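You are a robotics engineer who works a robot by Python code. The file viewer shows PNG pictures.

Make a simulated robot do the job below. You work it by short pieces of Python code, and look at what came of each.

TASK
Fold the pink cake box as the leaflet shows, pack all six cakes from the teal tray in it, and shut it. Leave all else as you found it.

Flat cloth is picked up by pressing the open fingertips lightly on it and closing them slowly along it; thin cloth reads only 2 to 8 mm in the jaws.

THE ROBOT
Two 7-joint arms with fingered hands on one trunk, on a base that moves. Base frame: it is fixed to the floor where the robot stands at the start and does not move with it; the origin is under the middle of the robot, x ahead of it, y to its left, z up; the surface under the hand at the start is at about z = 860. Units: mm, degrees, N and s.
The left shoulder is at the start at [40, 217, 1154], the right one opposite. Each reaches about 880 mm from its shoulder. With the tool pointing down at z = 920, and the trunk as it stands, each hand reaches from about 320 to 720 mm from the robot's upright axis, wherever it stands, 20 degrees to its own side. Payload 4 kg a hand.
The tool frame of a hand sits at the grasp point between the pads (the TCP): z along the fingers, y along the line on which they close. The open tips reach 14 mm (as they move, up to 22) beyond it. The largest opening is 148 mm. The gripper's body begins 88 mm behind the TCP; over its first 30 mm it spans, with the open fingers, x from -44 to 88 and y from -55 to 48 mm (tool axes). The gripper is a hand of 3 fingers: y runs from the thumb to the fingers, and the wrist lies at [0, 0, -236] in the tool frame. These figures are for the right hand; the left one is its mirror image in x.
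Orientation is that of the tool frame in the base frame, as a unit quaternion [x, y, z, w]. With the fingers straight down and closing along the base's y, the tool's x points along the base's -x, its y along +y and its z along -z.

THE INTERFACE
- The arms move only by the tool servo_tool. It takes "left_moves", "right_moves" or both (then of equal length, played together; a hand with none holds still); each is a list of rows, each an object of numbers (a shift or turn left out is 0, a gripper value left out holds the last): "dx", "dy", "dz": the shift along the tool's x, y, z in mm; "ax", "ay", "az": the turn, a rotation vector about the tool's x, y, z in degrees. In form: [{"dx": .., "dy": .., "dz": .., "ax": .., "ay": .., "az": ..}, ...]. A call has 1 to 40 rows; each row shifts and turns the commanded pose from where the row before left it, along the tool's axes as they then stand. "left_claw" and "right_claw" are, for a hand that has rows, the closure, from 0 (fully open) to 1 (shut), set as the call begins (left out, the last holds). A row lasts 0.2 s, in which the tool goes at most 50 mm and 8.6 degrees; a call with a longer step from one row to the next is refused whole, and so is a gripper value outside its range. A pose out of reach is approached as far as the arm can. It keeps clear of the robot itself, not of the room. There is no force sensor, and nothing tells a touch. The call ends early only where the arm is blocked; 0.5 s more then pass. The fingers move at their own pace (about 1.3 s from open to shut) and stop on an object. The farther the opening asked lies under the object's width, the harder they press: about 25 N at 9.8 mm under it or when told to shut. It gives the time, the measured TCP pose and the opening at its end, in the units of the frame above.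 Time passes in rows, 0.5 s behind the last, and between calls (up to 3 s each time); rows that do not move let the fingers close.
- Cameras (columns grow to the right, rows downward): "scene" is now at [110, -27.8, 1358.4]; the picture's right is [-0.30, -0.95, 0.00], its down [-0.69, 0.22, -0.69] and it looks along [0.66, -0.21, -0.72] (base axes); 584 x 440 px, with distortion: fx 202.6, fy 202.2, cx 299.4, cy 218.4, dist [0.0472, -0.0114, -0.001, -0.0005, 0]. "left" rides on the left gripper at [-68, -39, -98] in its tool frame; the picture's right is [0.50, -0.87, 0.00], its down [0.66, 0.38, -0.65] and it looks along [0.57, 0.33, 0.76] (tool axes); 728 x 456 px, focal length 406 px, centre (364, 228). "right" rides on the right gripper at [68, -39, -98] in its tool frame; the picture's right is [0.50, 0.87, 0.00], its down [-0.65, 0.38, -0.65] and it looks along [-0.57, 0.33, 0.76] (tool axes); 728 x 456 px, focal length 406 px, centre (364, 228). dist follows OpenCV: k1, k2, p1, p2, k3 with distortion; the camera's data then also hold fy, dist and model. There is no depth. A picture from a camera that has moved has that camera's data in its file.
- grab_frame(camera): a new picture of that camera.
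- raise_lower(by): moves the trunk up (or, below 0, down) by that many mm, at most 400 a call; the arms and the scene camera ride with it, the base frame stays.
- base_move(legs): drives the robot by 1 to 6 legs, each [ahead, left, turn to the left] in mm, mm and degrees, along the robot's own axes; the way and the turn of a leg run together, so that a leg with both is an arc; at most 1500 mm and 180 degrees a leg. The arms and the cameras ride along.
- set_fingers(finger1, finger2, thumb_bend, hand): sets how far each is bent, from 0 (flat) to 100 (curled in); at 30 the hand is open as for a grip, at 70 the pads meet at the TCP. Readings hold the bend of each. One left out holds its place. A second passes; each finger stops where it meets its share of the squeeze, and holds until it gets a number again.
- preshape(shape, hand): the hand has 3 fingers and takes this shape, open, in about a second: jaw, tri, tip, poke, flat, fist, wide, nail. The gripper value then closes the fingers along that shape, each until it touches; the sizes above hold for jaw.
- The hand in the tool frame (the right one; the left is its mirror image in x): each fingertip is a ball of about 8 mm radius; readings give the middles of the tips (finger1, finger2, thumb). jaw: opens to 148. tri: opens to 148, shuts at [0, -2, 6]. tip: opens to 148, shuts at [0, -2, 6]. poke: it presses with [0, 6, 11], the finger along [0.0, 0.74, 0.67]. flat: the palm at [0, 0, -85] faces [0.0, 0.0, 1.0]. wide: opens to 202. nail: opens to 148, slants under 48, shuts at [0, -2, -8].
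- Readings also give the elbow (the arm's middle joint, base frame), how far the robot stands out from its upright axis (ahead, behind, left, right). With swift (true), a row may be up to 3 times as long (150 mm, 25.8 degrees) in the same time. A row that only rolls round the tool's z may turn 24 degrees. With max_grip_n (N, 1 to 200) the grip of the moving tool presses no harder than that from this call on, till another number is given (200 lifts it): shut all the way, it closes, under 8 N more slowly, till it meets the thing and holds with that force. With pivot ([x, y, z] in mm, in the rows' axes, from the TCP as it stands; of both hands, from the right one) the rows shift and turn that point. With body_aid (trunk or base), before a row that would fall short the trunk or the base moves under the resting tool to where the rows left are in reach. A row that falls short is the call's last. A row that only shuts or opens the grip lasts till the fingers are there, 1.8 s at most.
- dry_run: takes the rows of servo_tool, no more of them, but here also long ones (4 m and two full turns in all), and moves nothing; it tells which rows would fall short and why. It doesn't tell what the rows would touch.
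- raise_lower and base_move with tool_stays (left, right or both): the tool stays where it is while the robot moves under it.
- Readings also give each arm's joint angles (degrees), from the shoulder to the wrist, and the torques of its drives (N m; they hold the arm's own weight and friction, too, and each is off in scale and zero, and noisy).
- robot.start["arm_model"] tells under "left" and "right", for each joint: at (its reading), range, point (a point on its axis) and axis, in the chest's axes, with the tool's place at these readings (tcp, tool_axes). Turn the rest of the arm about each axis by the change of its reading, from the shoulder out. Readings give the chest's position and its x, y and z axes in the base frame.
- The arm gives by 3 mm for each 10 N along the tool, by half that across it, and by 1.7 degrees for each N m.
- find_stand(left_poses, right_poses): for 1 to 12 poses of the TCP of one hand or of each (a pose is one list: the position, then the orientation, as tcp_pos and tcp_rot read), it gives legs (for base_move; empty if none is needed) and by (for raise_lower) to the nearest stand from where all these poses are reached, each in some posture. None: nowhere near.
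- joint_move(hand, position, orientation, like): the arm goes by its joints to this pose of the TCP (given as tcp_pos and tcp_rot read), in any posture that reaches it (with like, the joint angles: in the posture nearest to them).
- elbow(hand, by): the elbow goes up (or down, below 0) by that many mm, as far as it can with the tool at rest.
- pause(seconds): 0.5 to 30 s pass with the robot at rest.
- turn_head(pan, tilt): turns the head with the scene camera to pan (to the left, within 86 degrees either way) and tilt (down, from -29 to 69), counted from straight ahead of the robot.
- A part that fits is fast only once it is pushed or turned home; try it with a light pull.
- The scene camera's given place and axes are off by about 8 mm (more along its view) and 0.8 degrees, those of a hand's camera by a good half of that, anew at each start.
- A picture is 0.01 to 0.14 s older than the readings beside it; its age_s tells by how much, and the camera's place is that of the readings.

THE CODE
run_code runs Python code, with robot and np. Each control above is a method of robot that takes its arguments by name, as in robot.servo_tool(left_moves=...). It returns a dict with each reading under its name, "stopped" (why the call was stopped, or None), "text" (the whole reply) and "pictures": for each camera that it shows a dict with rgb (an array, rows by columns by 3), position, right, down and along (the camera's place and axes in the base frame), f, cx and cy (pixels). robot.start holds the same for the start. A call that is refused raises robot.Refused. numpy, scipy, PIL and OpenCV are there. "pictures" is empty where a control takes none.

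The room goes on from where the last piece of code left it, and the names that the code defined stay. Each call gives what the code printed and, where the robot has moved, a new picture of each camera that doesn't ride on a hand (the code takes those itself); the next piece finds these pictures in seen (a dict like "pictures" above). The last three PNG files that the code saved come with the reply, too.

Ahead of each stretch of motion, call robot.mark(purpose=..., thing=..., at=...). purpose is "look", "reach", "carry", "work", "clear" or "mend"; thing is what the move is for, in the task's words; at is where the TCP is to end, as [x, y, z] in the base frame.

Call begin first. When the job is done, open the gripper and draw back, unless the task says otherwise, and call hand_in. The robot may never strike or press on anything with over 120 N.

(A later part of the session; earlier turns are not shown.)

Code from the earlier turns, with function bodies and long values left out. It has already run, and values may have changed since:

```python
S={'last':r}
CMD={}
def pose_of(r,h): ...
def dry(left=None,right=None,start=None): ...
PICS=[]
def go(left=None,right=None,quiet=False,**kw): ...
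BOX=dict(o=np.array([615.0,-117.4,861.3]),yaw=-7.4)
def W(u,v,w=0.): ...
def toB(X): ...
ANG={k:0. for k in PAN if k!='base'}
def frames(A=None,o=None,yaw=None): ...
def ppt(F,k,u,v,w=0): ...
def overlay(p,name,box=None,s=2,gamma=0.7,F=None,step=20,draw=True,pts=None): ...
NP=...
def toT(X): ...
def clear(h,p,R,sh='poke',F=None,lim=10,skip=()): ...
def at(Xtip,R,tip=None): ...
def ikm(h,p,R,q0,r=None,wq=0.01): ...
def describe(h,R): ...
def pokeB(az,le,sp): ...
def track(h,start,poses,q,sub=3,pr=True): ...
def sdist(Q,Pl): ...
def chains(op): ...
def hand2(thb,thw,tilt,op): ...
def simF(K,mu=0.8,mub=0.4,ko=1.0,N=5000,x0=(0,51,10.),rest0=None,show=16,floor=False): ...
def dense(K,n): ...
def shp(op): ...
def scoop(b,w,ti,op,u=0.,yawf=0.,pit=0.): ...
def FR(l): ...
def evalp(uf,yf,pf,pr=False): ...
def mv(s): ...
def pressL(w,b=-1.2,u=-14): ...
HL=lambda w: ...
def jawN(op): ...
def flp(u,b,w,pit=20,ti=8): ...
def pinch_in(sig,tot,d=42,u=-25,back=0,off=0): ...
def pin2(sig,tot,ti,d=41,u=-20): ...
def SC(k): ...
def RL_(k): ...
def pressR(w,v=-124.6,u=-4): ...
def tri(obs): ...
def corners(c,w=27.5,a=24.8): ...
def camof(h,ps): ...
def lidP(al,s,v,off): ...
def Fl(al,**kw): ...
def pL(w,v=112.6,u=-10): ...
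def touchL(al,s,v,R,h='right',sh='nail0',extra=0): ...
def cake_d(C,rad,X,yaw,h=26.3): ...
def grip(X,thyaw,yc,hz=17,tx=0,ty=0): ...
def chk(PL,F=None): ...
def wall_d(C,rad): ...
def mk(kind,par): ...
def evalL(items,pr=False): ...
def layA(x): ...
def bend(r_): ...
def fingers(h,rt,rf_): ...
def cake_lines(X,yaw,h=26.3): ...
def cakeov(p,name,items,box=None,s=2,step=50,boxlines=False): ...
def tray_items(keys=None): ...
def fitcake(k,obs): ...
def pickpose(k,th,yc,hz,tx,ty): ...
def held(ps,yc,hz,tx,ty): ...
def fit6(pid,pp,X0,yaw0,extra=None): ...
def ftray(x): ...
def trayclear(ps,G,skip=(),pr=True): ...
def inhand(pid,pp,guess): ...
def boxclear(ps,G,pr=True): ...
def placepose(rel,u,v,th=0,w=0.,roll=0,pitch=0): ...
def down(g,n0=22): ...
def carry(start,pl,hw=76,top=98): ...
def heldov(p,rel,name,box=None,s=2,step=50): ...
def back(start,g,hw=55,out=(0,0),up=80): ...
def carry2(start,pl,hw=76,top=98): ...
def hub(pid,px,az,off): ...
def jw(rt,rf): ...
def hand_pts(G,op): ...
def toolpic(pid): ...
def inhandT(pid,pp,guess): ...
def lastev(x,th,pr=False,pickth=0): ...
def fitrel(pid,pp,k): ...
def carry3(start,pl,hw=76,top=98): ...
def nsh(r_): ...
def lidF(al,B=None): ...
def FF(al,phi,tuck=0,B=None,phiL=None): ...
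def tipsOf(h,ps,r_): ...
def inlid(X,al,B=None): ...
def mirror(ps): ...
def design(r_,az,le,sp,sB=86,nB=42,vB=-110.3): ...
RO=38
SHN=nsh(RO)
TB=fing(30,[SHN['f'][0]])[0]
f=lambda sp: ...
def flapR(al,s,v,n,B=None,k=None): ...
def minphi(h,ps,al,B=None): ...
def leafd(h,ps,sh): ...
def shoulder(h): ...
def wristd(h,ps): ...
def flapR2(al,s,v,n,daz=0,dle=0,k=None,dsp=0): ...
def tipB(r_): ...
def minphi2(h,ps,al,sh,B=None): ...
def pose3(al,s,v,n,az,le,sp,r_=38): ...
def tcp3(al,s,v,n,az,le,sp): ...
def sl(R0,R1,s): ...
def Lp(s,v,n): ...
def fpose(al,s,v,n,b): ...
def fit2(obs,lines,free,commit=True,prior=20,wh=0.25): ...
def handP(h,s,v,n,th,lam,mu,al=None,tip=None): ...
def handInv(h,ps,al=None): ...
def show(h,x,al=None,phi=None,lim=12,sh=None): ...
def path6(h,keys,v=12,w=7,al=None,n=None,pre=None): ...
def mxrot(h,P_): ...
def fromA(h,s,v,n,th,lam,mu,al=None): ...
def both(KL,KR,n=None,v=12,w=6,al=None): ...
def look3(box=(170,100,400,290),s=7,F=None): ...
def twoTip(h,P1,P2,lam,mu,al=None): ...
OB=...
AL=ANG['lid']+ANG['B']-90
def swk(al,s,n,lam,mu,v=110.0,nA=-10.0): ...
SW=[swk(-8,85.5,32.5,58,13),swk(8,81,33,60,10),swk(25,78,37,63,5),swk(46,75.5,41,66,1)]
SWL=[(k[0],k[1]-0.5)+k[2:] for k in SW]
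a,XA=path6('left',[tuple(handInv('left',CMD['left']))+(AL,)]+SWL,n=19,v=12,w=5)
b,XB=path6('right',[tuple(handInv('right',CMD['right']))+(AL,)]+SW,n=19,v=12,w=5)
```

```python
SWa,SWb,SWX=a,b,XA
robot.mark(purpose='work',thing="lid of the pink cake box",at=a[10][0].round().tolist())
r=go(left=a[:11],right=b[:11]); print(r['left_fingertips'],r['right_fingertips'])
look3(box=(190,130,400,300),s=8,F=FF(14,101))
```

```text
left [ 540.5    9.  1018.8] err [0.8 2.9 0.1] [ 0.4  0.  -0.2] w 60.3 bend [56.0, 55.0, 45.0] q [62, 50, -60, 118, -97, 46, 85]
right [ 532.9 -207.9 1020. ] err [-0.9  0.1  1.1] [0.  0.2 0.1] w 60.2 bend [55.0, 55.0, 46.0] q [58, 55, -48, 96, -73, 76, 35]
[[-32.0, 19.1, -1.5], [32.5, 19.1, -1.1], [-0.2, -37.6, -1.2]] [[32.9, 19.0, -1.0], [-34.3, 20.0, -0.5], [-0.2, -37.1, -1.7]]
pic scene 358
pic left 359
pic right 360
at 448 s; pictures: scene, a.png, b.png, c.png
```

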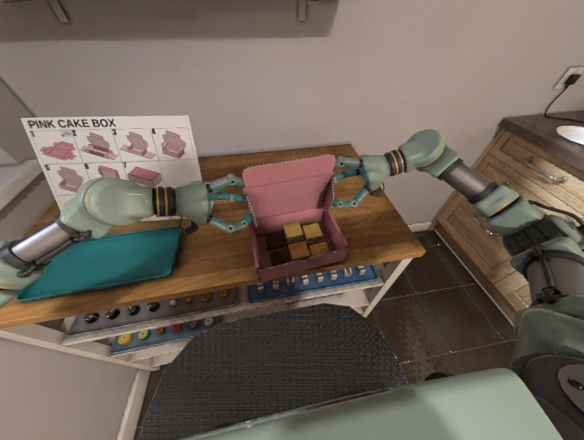

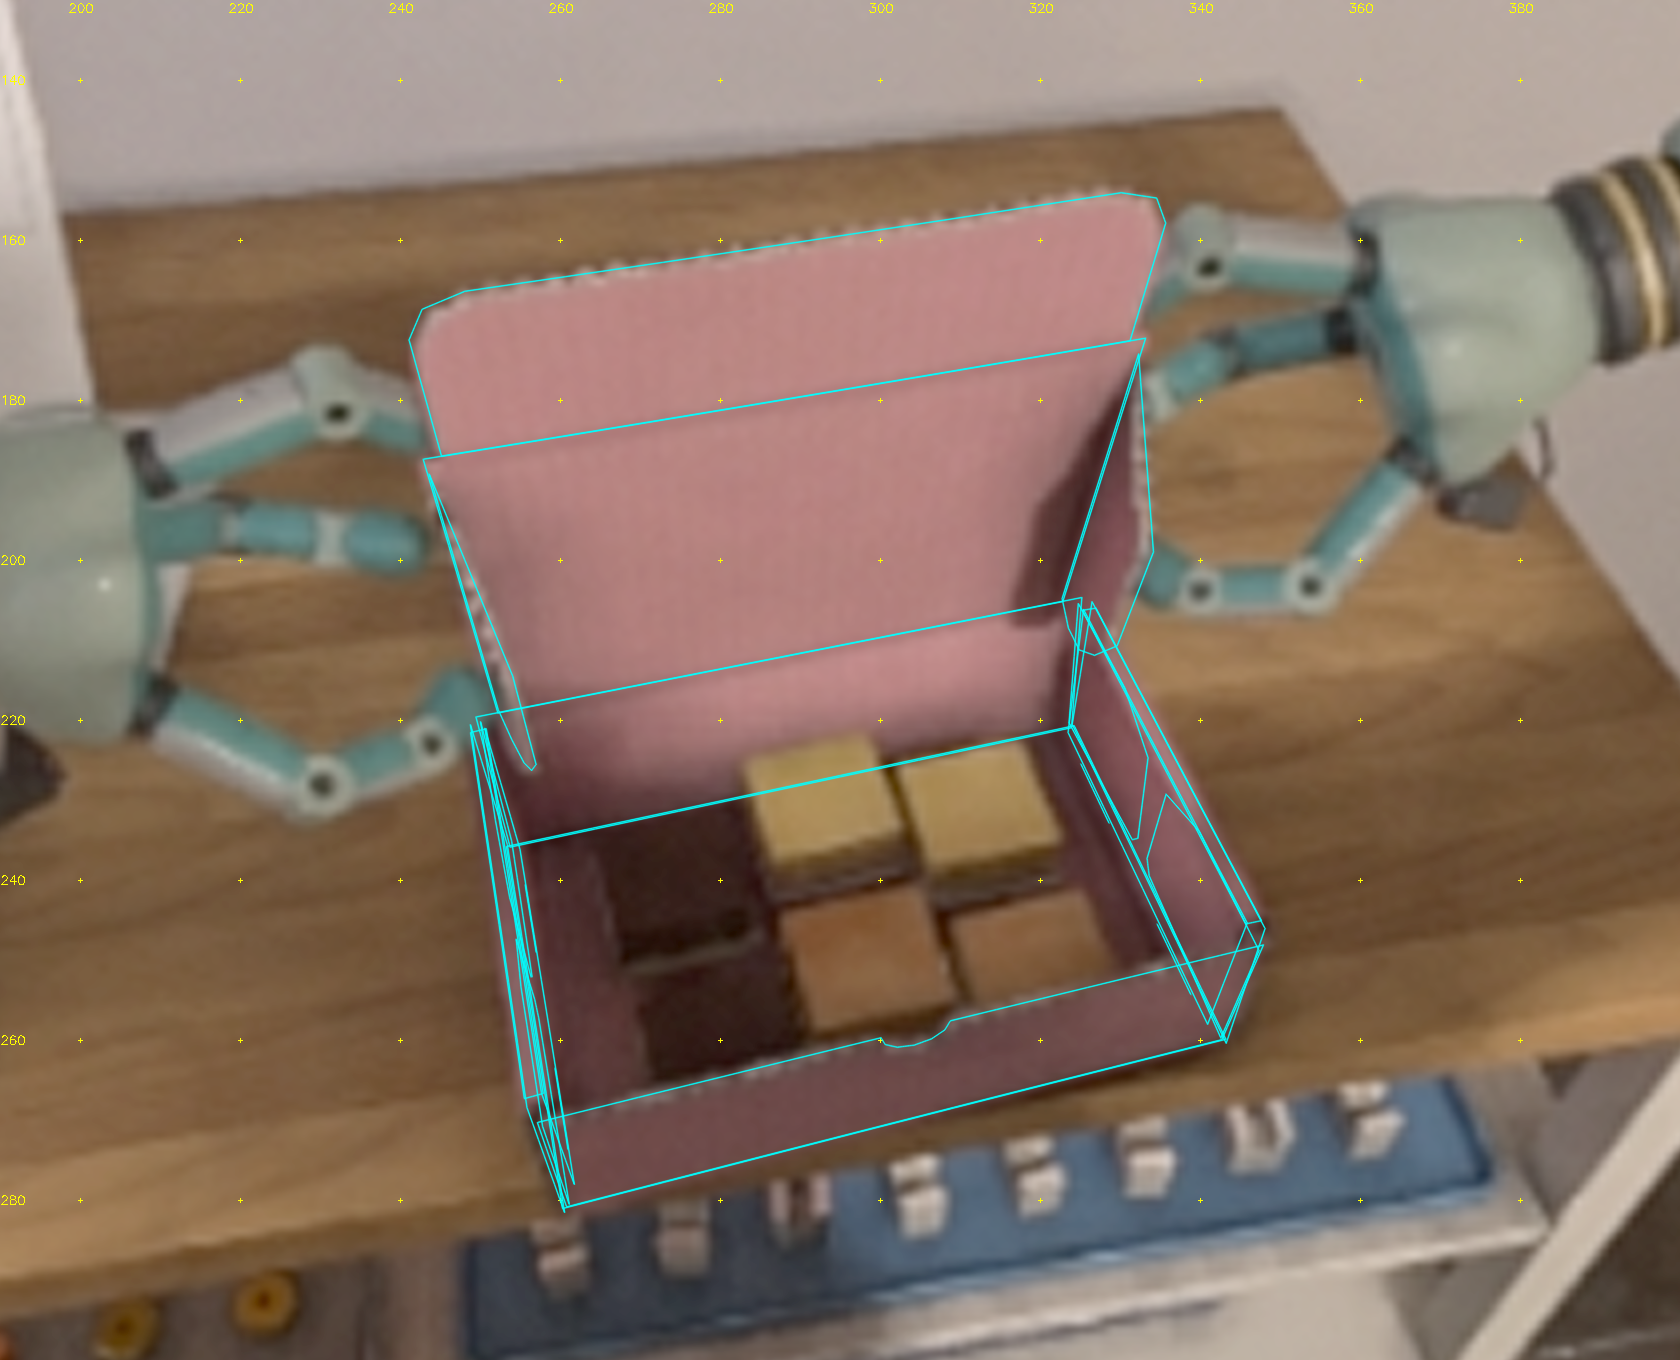

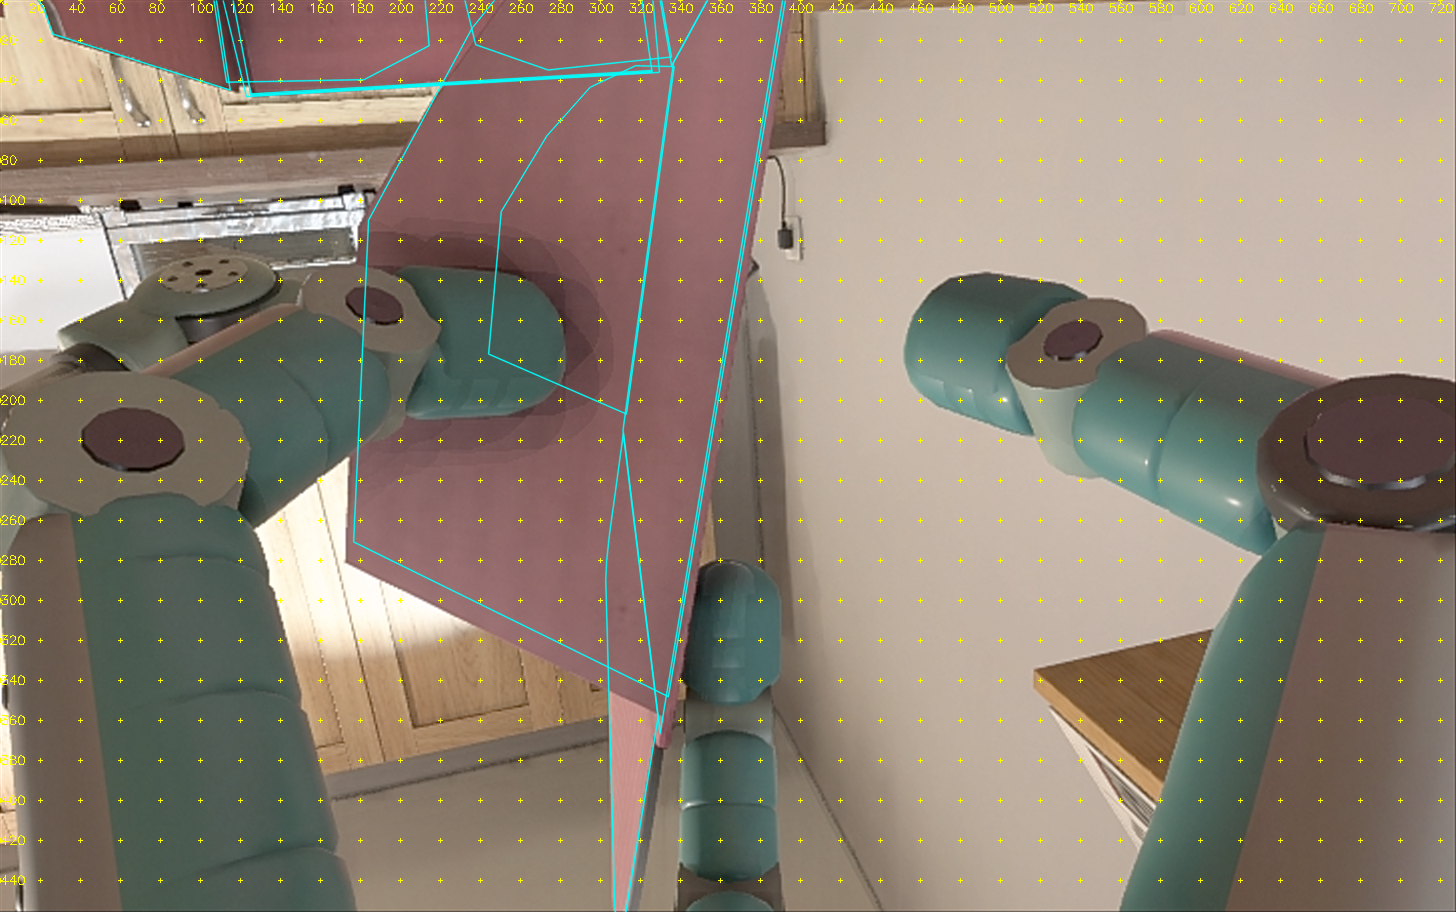

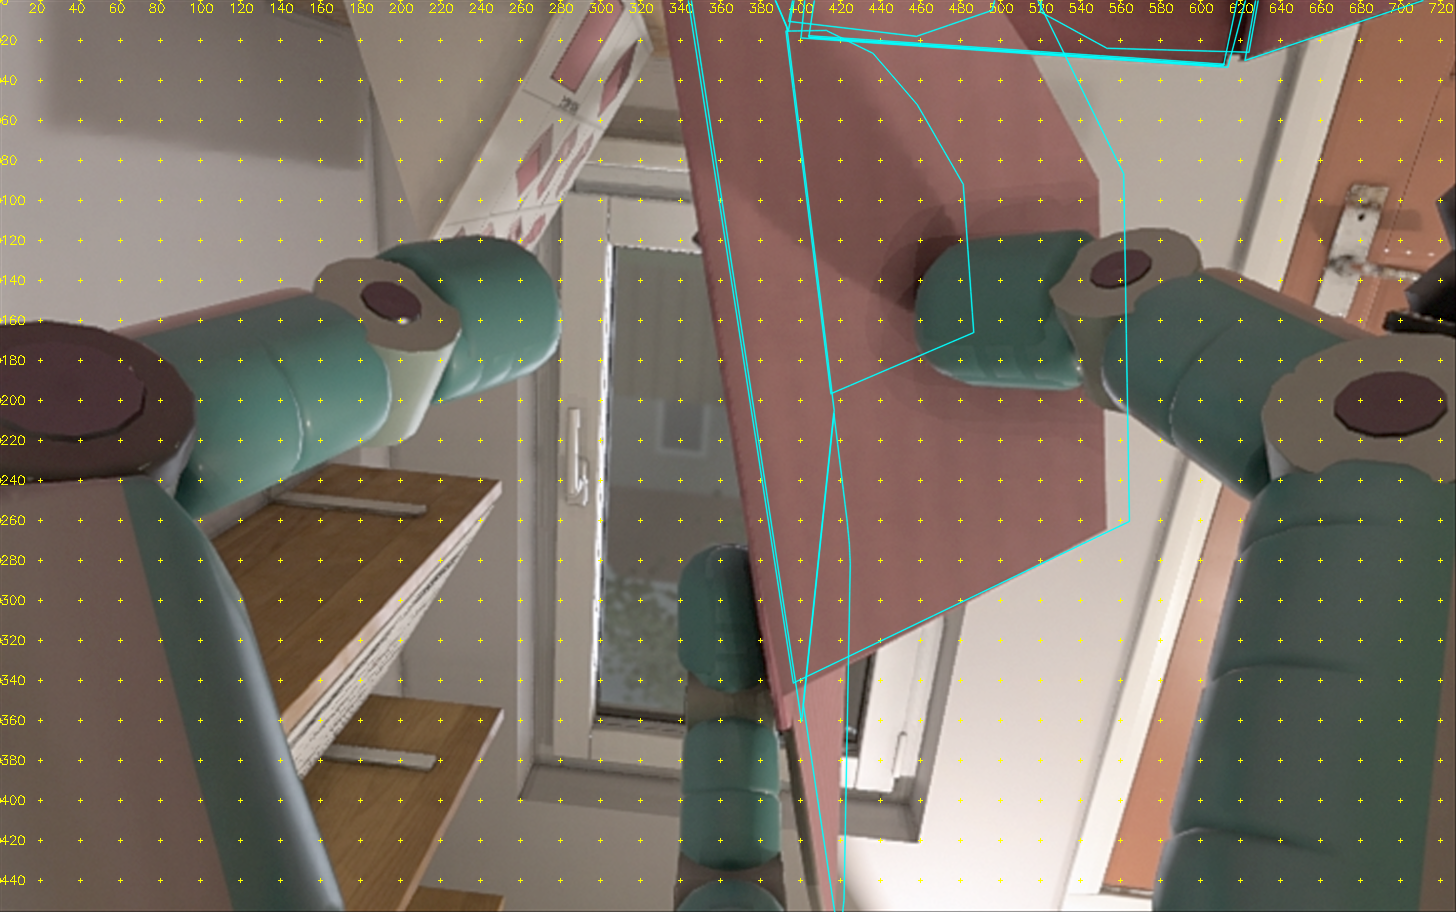

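```python
robot.mark(purpose='work',thing="lid of the pink cake box",at=SWa[-1][0].round().tolist())
r=go(left=SWa[11:],right=SWb[11:]); print(r['left_fingertips'],r['right_fingertips'])
look3(box=(190,150,400,310),s=8,F=FF(46,101))
```

```text
left [499.6   9.1 984.7] err [0.4 1.9 1.4] [ 0.1  0.2 -0.4] w 60.0 bend [55.0, 55.0, 45.0] q [50, 53, -60, 130, -123, 33, 88]
right [ 492.4 -207.9  985.1] err [-0.5 -1.2  1.8] [-0.2  0.2  0.3] w 60.0 bend [55.0, 55.0, 46.0] q [38, 62, -39, 109, -67, 58, 16]
[[-32.7, 18.3, -1.0], [32.5, 19.1, -1.1], [-0.2, -37.6, -1.2]] [[32.9, 19.0, -1.0], [-33.1, 18.7, -0.8], [-0.2, -37.1, -1.7]]
pic scene 361
pic left 362
pic right 363
at 450 s; pictures: scene, a.png, b.png, c.png
```

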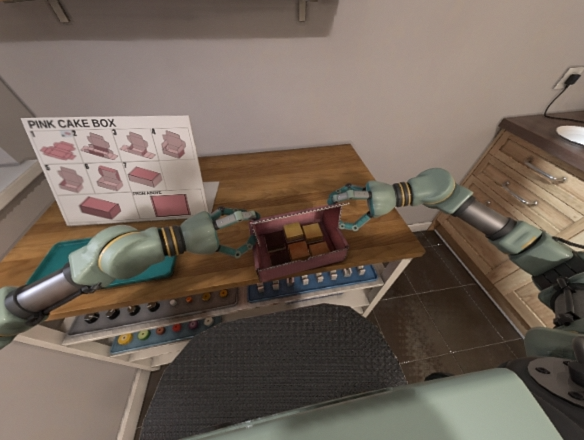

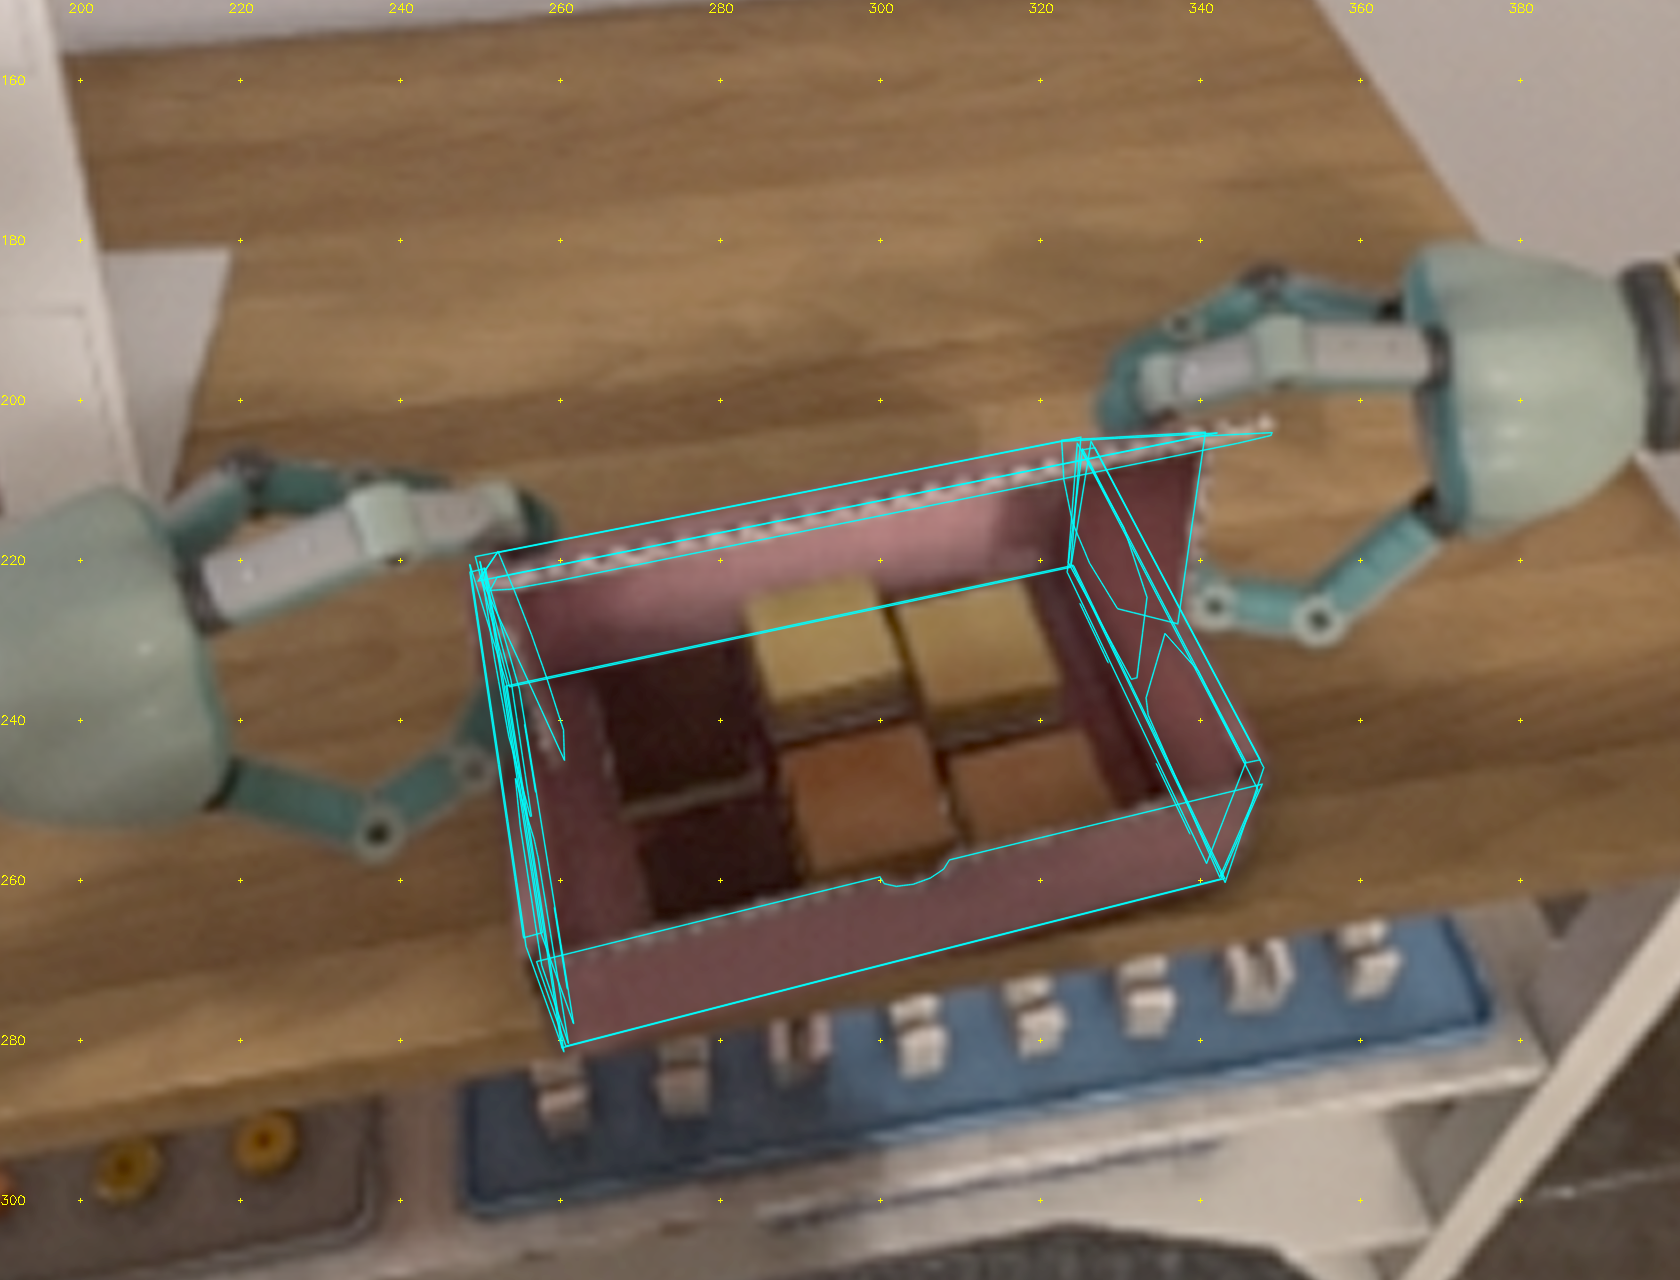

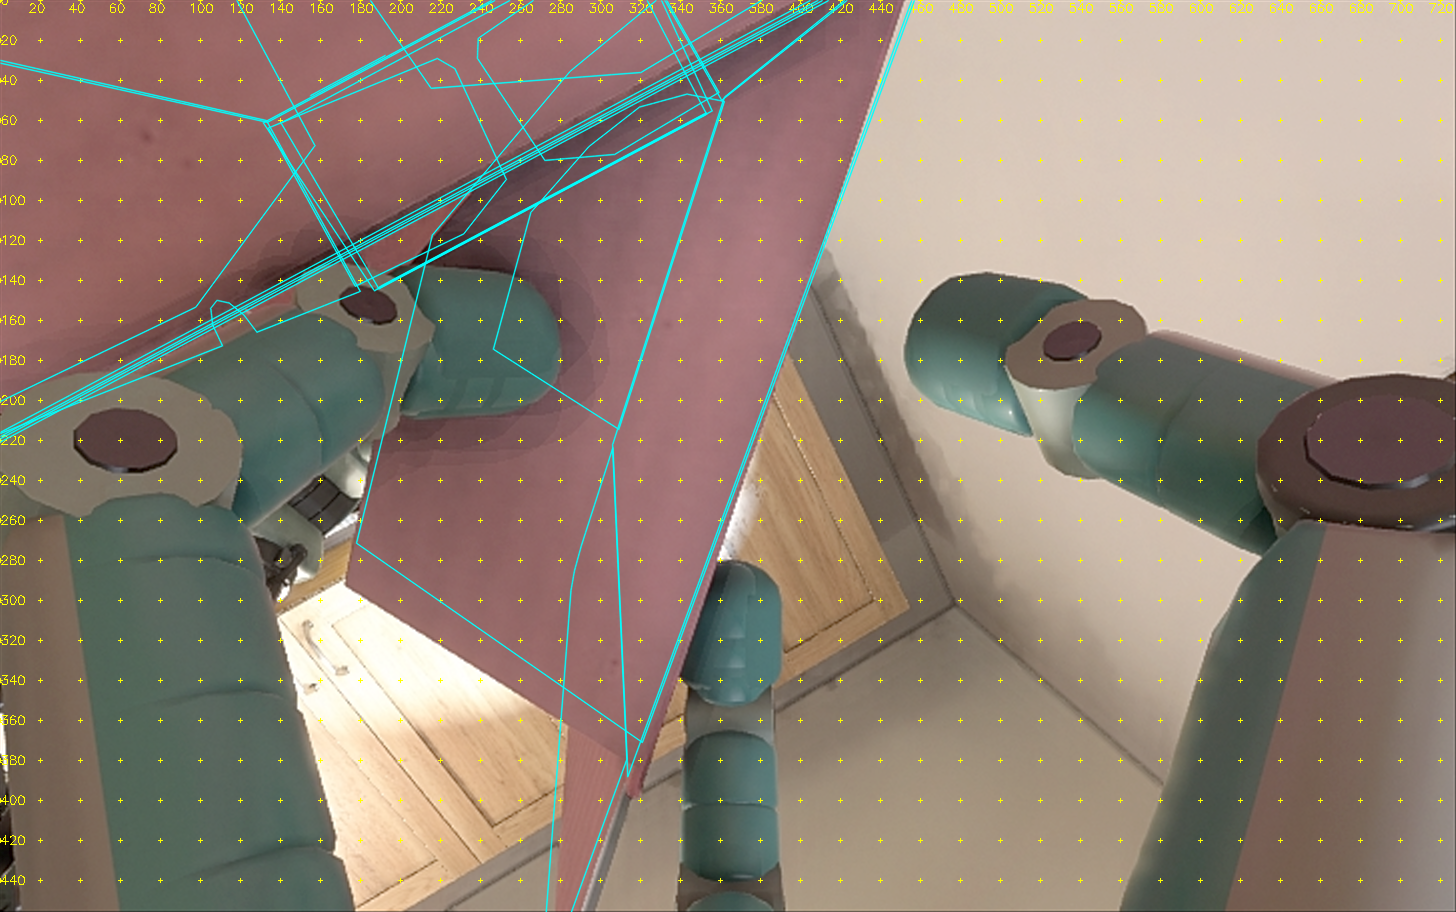

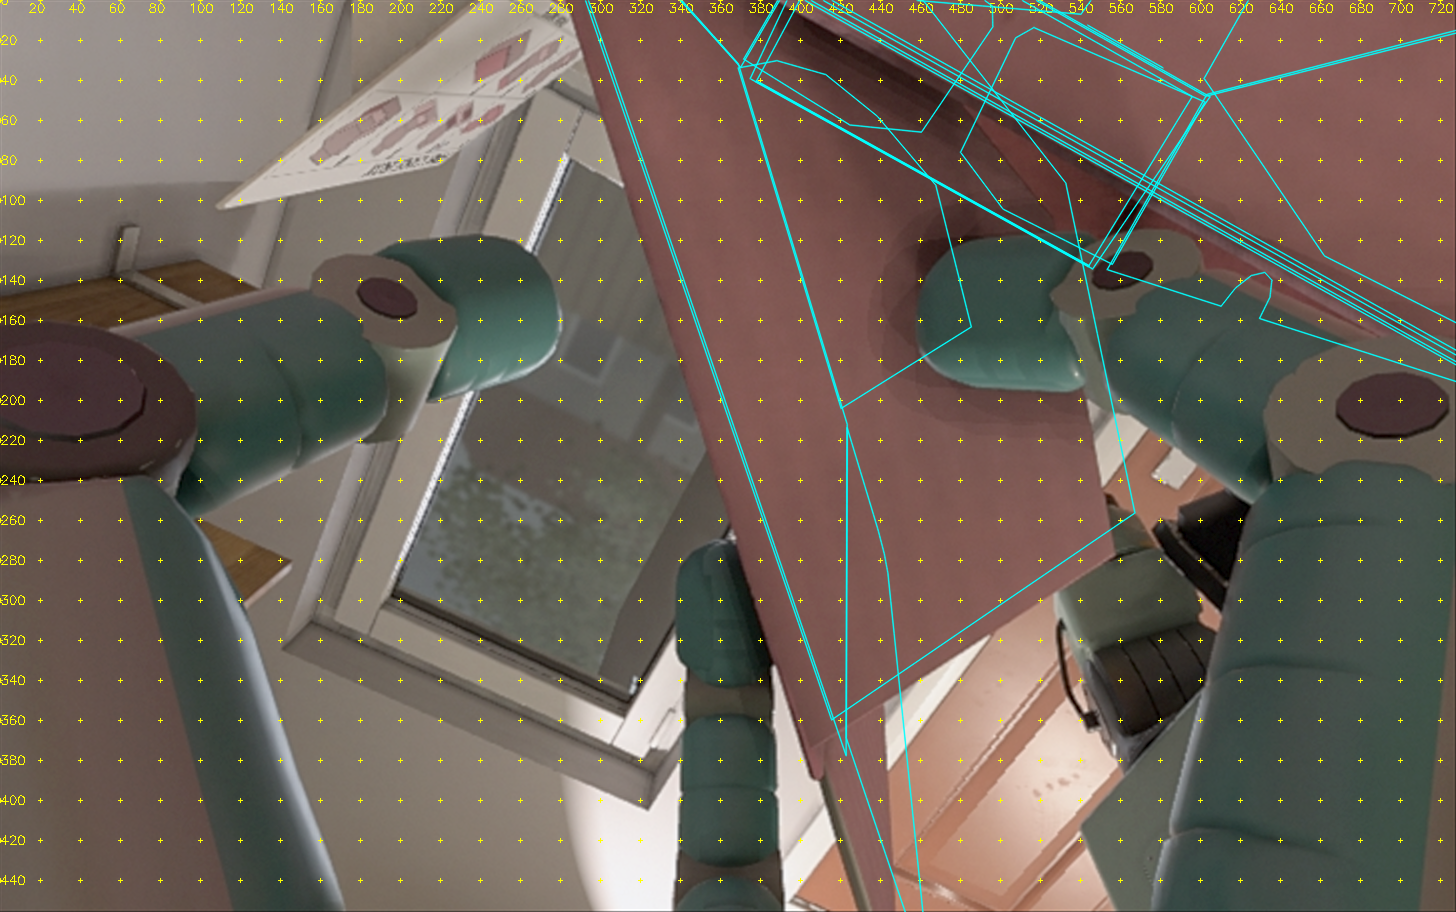

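```python
ANG['lid']=90+45.5-ANG['B']; ANG['fL']=98; ANG['fR']=104
OB={361:{'FL':(261.0,281.4),'FR':(344.4,259.6),'FWl':(257,270.3),'FWr':(347.8,248.8),'nL':(300.4,260.0),'nR':(308.6,257.8),('tuck',350,-97,-0.8):(348.3,203),('tuck',350,97,-0.8):(250.5,222.8)},
 362:{('lid',294,107,-0.8):(317,398),('fL',267,166,-1):(173,292)},
 363:{('lid',294,-107,-0.8):(409,389),('fR',267,-166,-1):(556,279),('fR',286.5,-107,-1):(405,372)}}
fit2(OB,[(362,'lid',(150,107,-1.7),(280,107,-1.7),[(452,0),(410,130)]),(363,'lid',(150,-107,-1.7),(280,-107,-1.7),[(286,0),(352,208)]),(362,'tuck',(295,102,-1.7),(335,102,-1.7),[(297,455)]),(363,'tuck',(295,-102,-1.7),(335,-102,-1.7),[(431,455)])],['x','y','yaw','lid','fL','fR','B'])
AL=ANG['lid']+ANG['B']-90
for h in CMD: print(h,clear(h,*pose_of(S['last'],h),SHN),{k:inlid(x,AL).round(1).tolist() for k,x in tipsOf(h,pose_of(S['last'],h),RO).items()},handInv(h,CMD[h]).round(1))
overlay(PICS[361],'a.png',(220,180,370,290),11);overlay(PICS[362],'b.png',None,2); overlay(PICS[363],'c.png',None,2)
print(lidF(AL)[0])
```

```text
res [0.1, 0.8, -1.1, 0.3, 0.6, 0.5, 0.1, -1.4, 0.1, -0.4, 0.4, -0.4, 0.5, -2.1, 3.0, -1.9, 0.2, 0.3, 0.3, 0.3, 0.4, -0.6, 0.7, -1.6, 0.4, -0.5, 0.3, -0.0, 0.8, 0.3, 0.3, 0.3]
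[474.2 -98.7 861.8] -0.87 {'B': 86.7, 'lid': 47.3, 'fL': 98.9, 'fR': 102.7} alpha 44.0 T [-142.9    0.9    0. ]
left {'lid:f20': 0.2, 'lid:f21': 5.6, 'fL:f10': 0.8, 'fL:f20': 6.6, 'fL:f21': 6.5, 'oL:f10': 6.6, 'oL:f11': 6.6, 'sL:f10': 6.5, 'sL:f11': 6.5, 'iL:f10': 9.8} {'th': [52.2, 120.2, -23.0], 'f1': [71.6, 111.5, 39.3], 'f2': [111.4, 94.2, -10.2]} [ 70.7 109.4  40.5  80.1  66.1   1.5]
right {'lid:f20': -2.1, 'lid:f21': 3.2, 'tuck:f20': 8.5, 'tuck:f21': 6.6, 'fR:f10': 3.8, 'fR:f20': 4.8, 'fR:f21': 4.0, 'oR:f10': 6.7, 'oR:f11': 6.7, 'sR:f10': 6.6, 'sR:f11': 6.6, 'iR:f10': 9.9} {'th': [55.5, -121.9, -20.2], 'f1': [74.7, -111.5, 41.9], 'f2': [114.1, -94.4, -8.0]} [ 72.9 110.1  42.8  82.8  64.9   3.9]
[79.5709746   0.         68.00802687]
at 450 s; pictures: a.png, b.png, c.png
```

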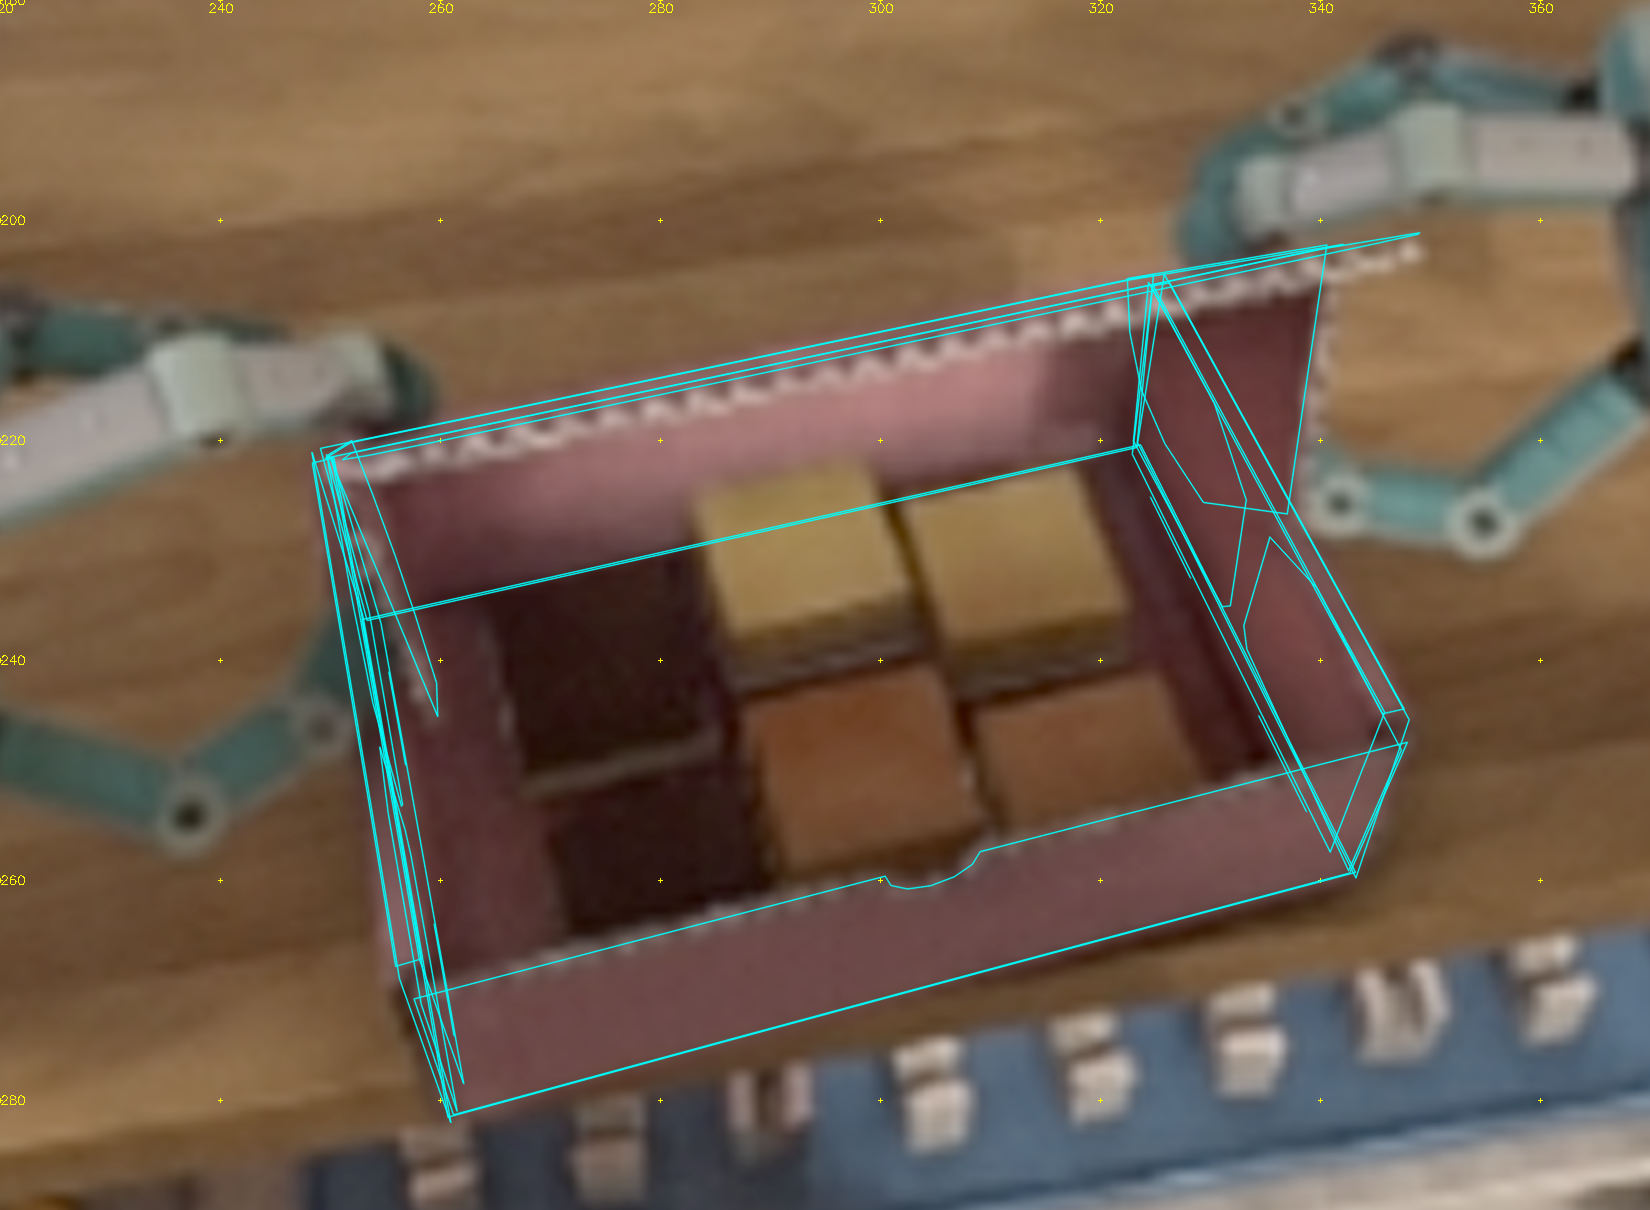

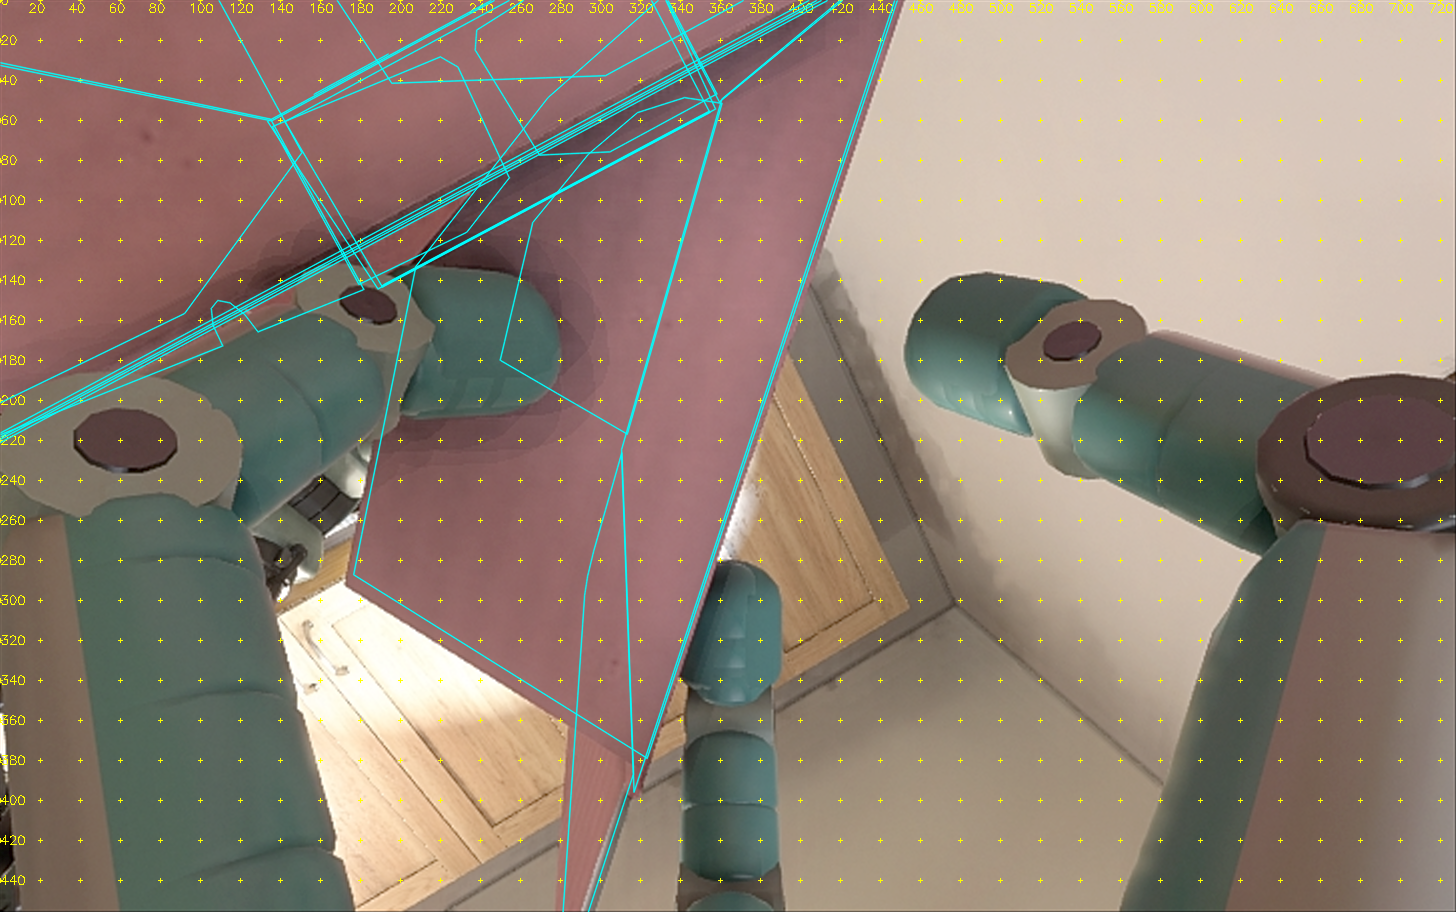

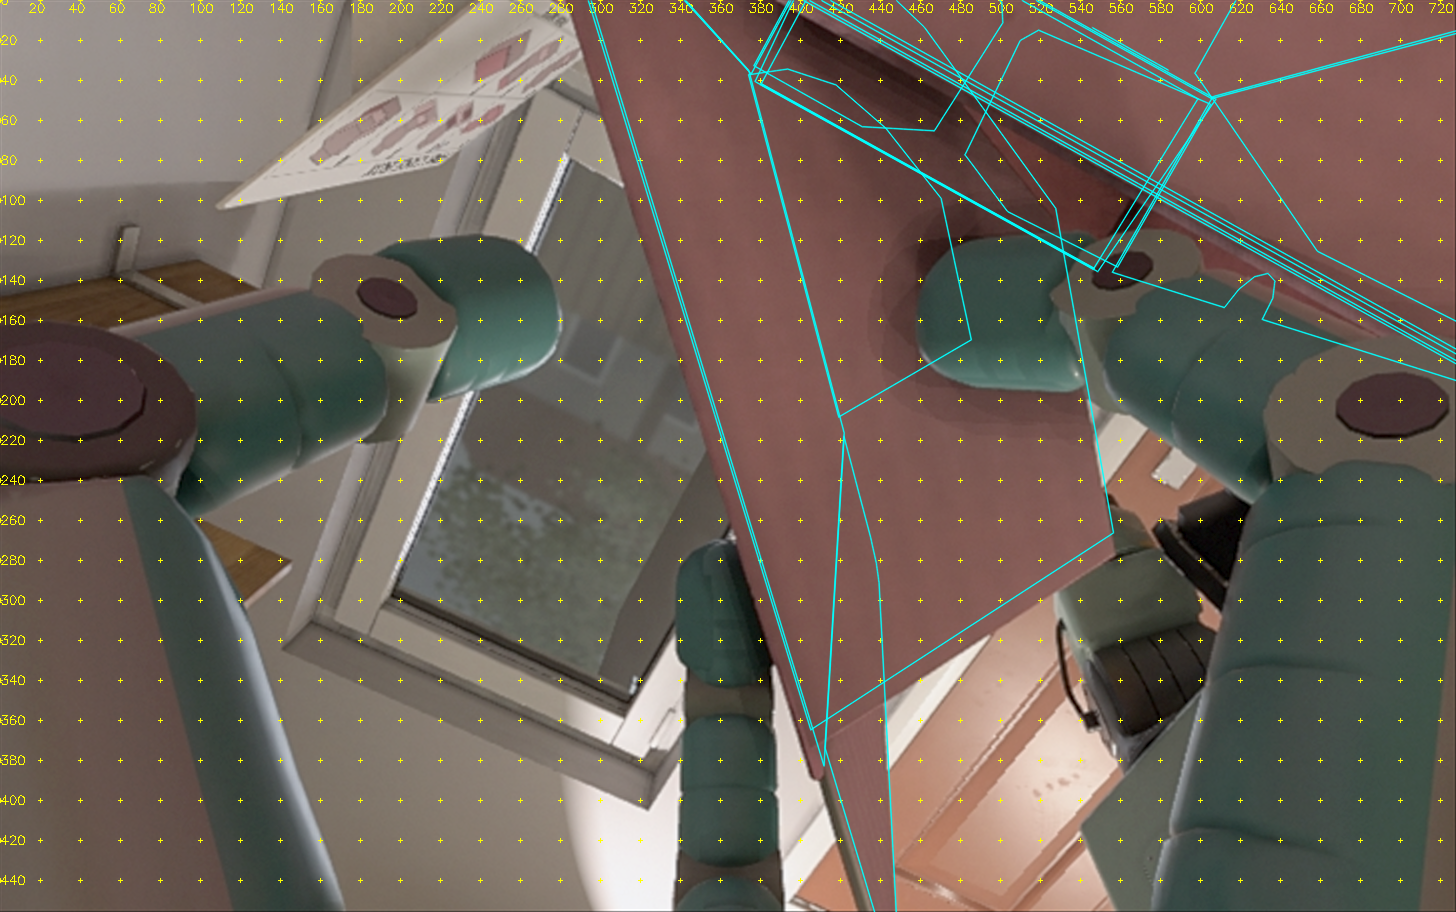

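```python
BOX['yaw']=-1.4; ANG['lid']=90+44.7-ANG['B']; AL=44.7
def tk(al,tau,r_,v,off=9.7):
    H=lidF(al)[0]; a=np.radians(al); b=np.radians(al+tau)
    K=H+148.5*np.array([-np.sin(a),0,np.cos(a)]); t=np.array([-np.sin(b),0,np.cos(b)]); m=np.array([np.cos(b),0,np.sin(b)])
    C=K+r_*t+off*m; C[1]=v; return C
def Lq(s,v,n,al=None): H,E=lidF(AL if al is None else al); return H+E@[s,v,n]
def tipsB(h,ps): return {k:toB(x).round().astype(int).tolist() for k,x in tipsOf(h,ps,RO).items()}
VP=10
for o in [(88,48,-62),(80,48,-62),(88,44,-75),(95,48,-62)]:
  print(o)
  RP=pokeB(*o)
  for al,tau,r_ in [(45,0,52),(47,50,45),(58,100,37),(72,98,36)]:
    ps=at(W(*tk(al,tau,r_,VP)),RP,TB); q,e=ikm('right',*ps,S['last']['right_joint angles'])
    print(' ',al,tau,tipsB('right',ps),clear('right',*ps,SHN,F=FF(al,89,tau),lim=14),q.round().astype(int).tolist(),round(e,1),wristd('right',ps))
```

```text
(88, 48, -62)
  45 0 {'th': [-19, 46, 258], 'f1': [-55, 10, 217], 'f2': [-85, 50, 260]} {'tuck:f10': -3.1, 'tuck:f11': -3.1, 'tuck:f12': 6.2} [82, 43, -55, 122, -92, 84, 24] 0.0 372
  47 50 {'th': [-39, 46, 215], 'f1': [-75, 10, 173], 'f2': [-104, 50, 217]} {'tuck:f10': -2.0, 'tuck:f11': -2.0, 'tuck:f12': 12.6} [75, 45, -55, 128, -96, 81, 27] 0.0 342
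  58 100 {'th': [-33, 46, 158], 'f1': [-69, 10, 116], 'f2': [-99, 50, 159]} {'lid:th0': 6.2, 'tuck:th0': 7.6, 'tuck:f10': 0.8, 'tuck:f11': 1.1, 'tuck:f12': 7.1} [67, 46, -58, 129, -101, 77, 24] 0.0 341
  72 98 {'th': [-41, 46, 122], 'f1': [-77, 10, 80], 'f2': [-107, 50, 123]} {'F:f10': 1.6, 'F:f11': 1.6, 'lid:th0': 3.7, 'lid:f12': 8.4, 'tuck:th0': 12.1, 'tuck:f10': 0.8, 'tuck:f11': 1.7, 'tuck:f12': 4.6} [62, 47, -59, 130, -105, 75, 23] 0.0 333
(80, 48, -62)
  45 0 {'th': [-15, 41, 258], 'f1': [-55, 10, 217], 'f2': [-79, 54, 260]} {'tuck:f10': -5.4, 'tuck:f11': -5.4, 'tuck:f12': 3.2} [82, 44, -54, 126, -98, 82, 36] 0.0 352
  47 50 {'th': [-34, 41, 215], 'f1': [-75, 10, 173], 'f2': [-99, 54, 217]} {'tuck:f10': -1.6, 'tuck:f11': -1.6, 'tuck:f12': 13.5} [74, 46, -54, 133, -103, 80, 39] 0.0 322
  58 100 {'th': [-28, 41, 158], 'f1': [-69, 10, 116], 'f2': [-93, 54, 159]} {'lid:th0': 8.7, 'tuck:th0': 11.3, 'tuck:f10': 0.8, 'tuck:f11': 4.0, 'tuck:f12': 13.6} [66, 47, -56, 133, -109, 77, 36] 0.0 320
  72 98 {'th': [-37, 41, 122], 'f1': [-77, 10, 80], 'f2': [-101, 54, 123]} {'F:f10': 1.0, 'F:f11': 1.0, 'lid:th0': 5.2, 'tuck:f10': 0.8, 'tuck:f11': 4.8, 'tuck:f12': 11.6} [59, 47, -56, 135, -114, 75, 35] 0.0 313
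(88, 44, -75)
  45 0 {'th': [-8, 42, 249], 'f1': [-55, 10, 217], 'f2': [-71, 56, 261]} {'tuck:f10': -4.4, 'tuck:f11': -4.4, 'tuck:f12': 7.5} [85, 41, -58, 119, -94, 88, 36] 0.0 382
  47 50 {'th': [-27, 42, 206], 'f1': [-75, 10, 173], 'f2': [-90, 56, 218]} {'tuck:f10': 0.4, 'tuck:f11': 0.4} [78, 43, -58, 126, -98, 85, 39] 0.0 352
  58 100 {'th': [-22, 42, 148], 'f1': [-69, 10, 116], 'f2': [-85, 56, 160]} {'lid:th0': 4.6, 'tuck:f10': 0.8, 'tuck:f11': 5.4, 'tuck:f12': 13.6} [70, 44, -60, 127, -104, 81, 37] 0.0 349
  72 98 {'th': [-30, 42, 112], 'f1': [-77, 10, 80], 'f2': [-93, 56, 124]} {'F:f10': 2.9, 'F:f11': 2.9, 'lid:th0': -1.4, 'lid:f12': 12.2, 'tuck:f10': 0.8, 'tuck:f11': 5.8, 'tuck:f12': 10.7} [65, 45, -60, 129, -108, 79, 36] 0.0 341
(95, 48, -62)
  45 0 {'th': [-24, 50, 258], 'f1': [-55, 10, 217], 'f2': [-90, 46, 260]} {'tuck:f10': -1.2, 'tuck:f11': -1.2, 'tuck:f12': 10.4} [82, 42, -56, 118, -88, 87, 14] 0.0 389
  47 50 {'th': [-43, 50, 215], 'f1': [-75, 10, 173], 'f2': [-109, 46, 217]} {'tuck:f10': -2.3, 'tuck:f11': -2.3, 'tuck:f12': 11.9} [76, 44, -56, 124, -91, 83, 17] 0.0 360
  58 100 {'th': [-38, 50, 158], 'f1': [-69, 10, 116], 'f2': [-103, 46, 159]} {'lid:th0': 3.8, 'lid:f12': 8.6, 'tuck:th0': 4.3, 'tuck:f10': -1.5, 'tuck:f11': -1.5, 'tuck:f12': 1.3} [69, 45, -59, 125, -96, 80, 13] 0.0 359
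  72 98 {'th': [-46, 50, 122], 'f1': [-77, 10, 80], 'f2': [-112, 46, 123]} {'F:f10': 2.8, 'F:f11': 2.8, 'lid:th0': 2.3, 'lid:f12': 1.0, 'tuck:th0': 7.8, 'tuck:f10': -1.0, 'tuck:f11': -1.5, 'tuck:f12': -1.5} [64, 46, -60, 126, -99, 77, 12] 0.0 351
at 450 s; pictures: none, as the robot has not moved
```

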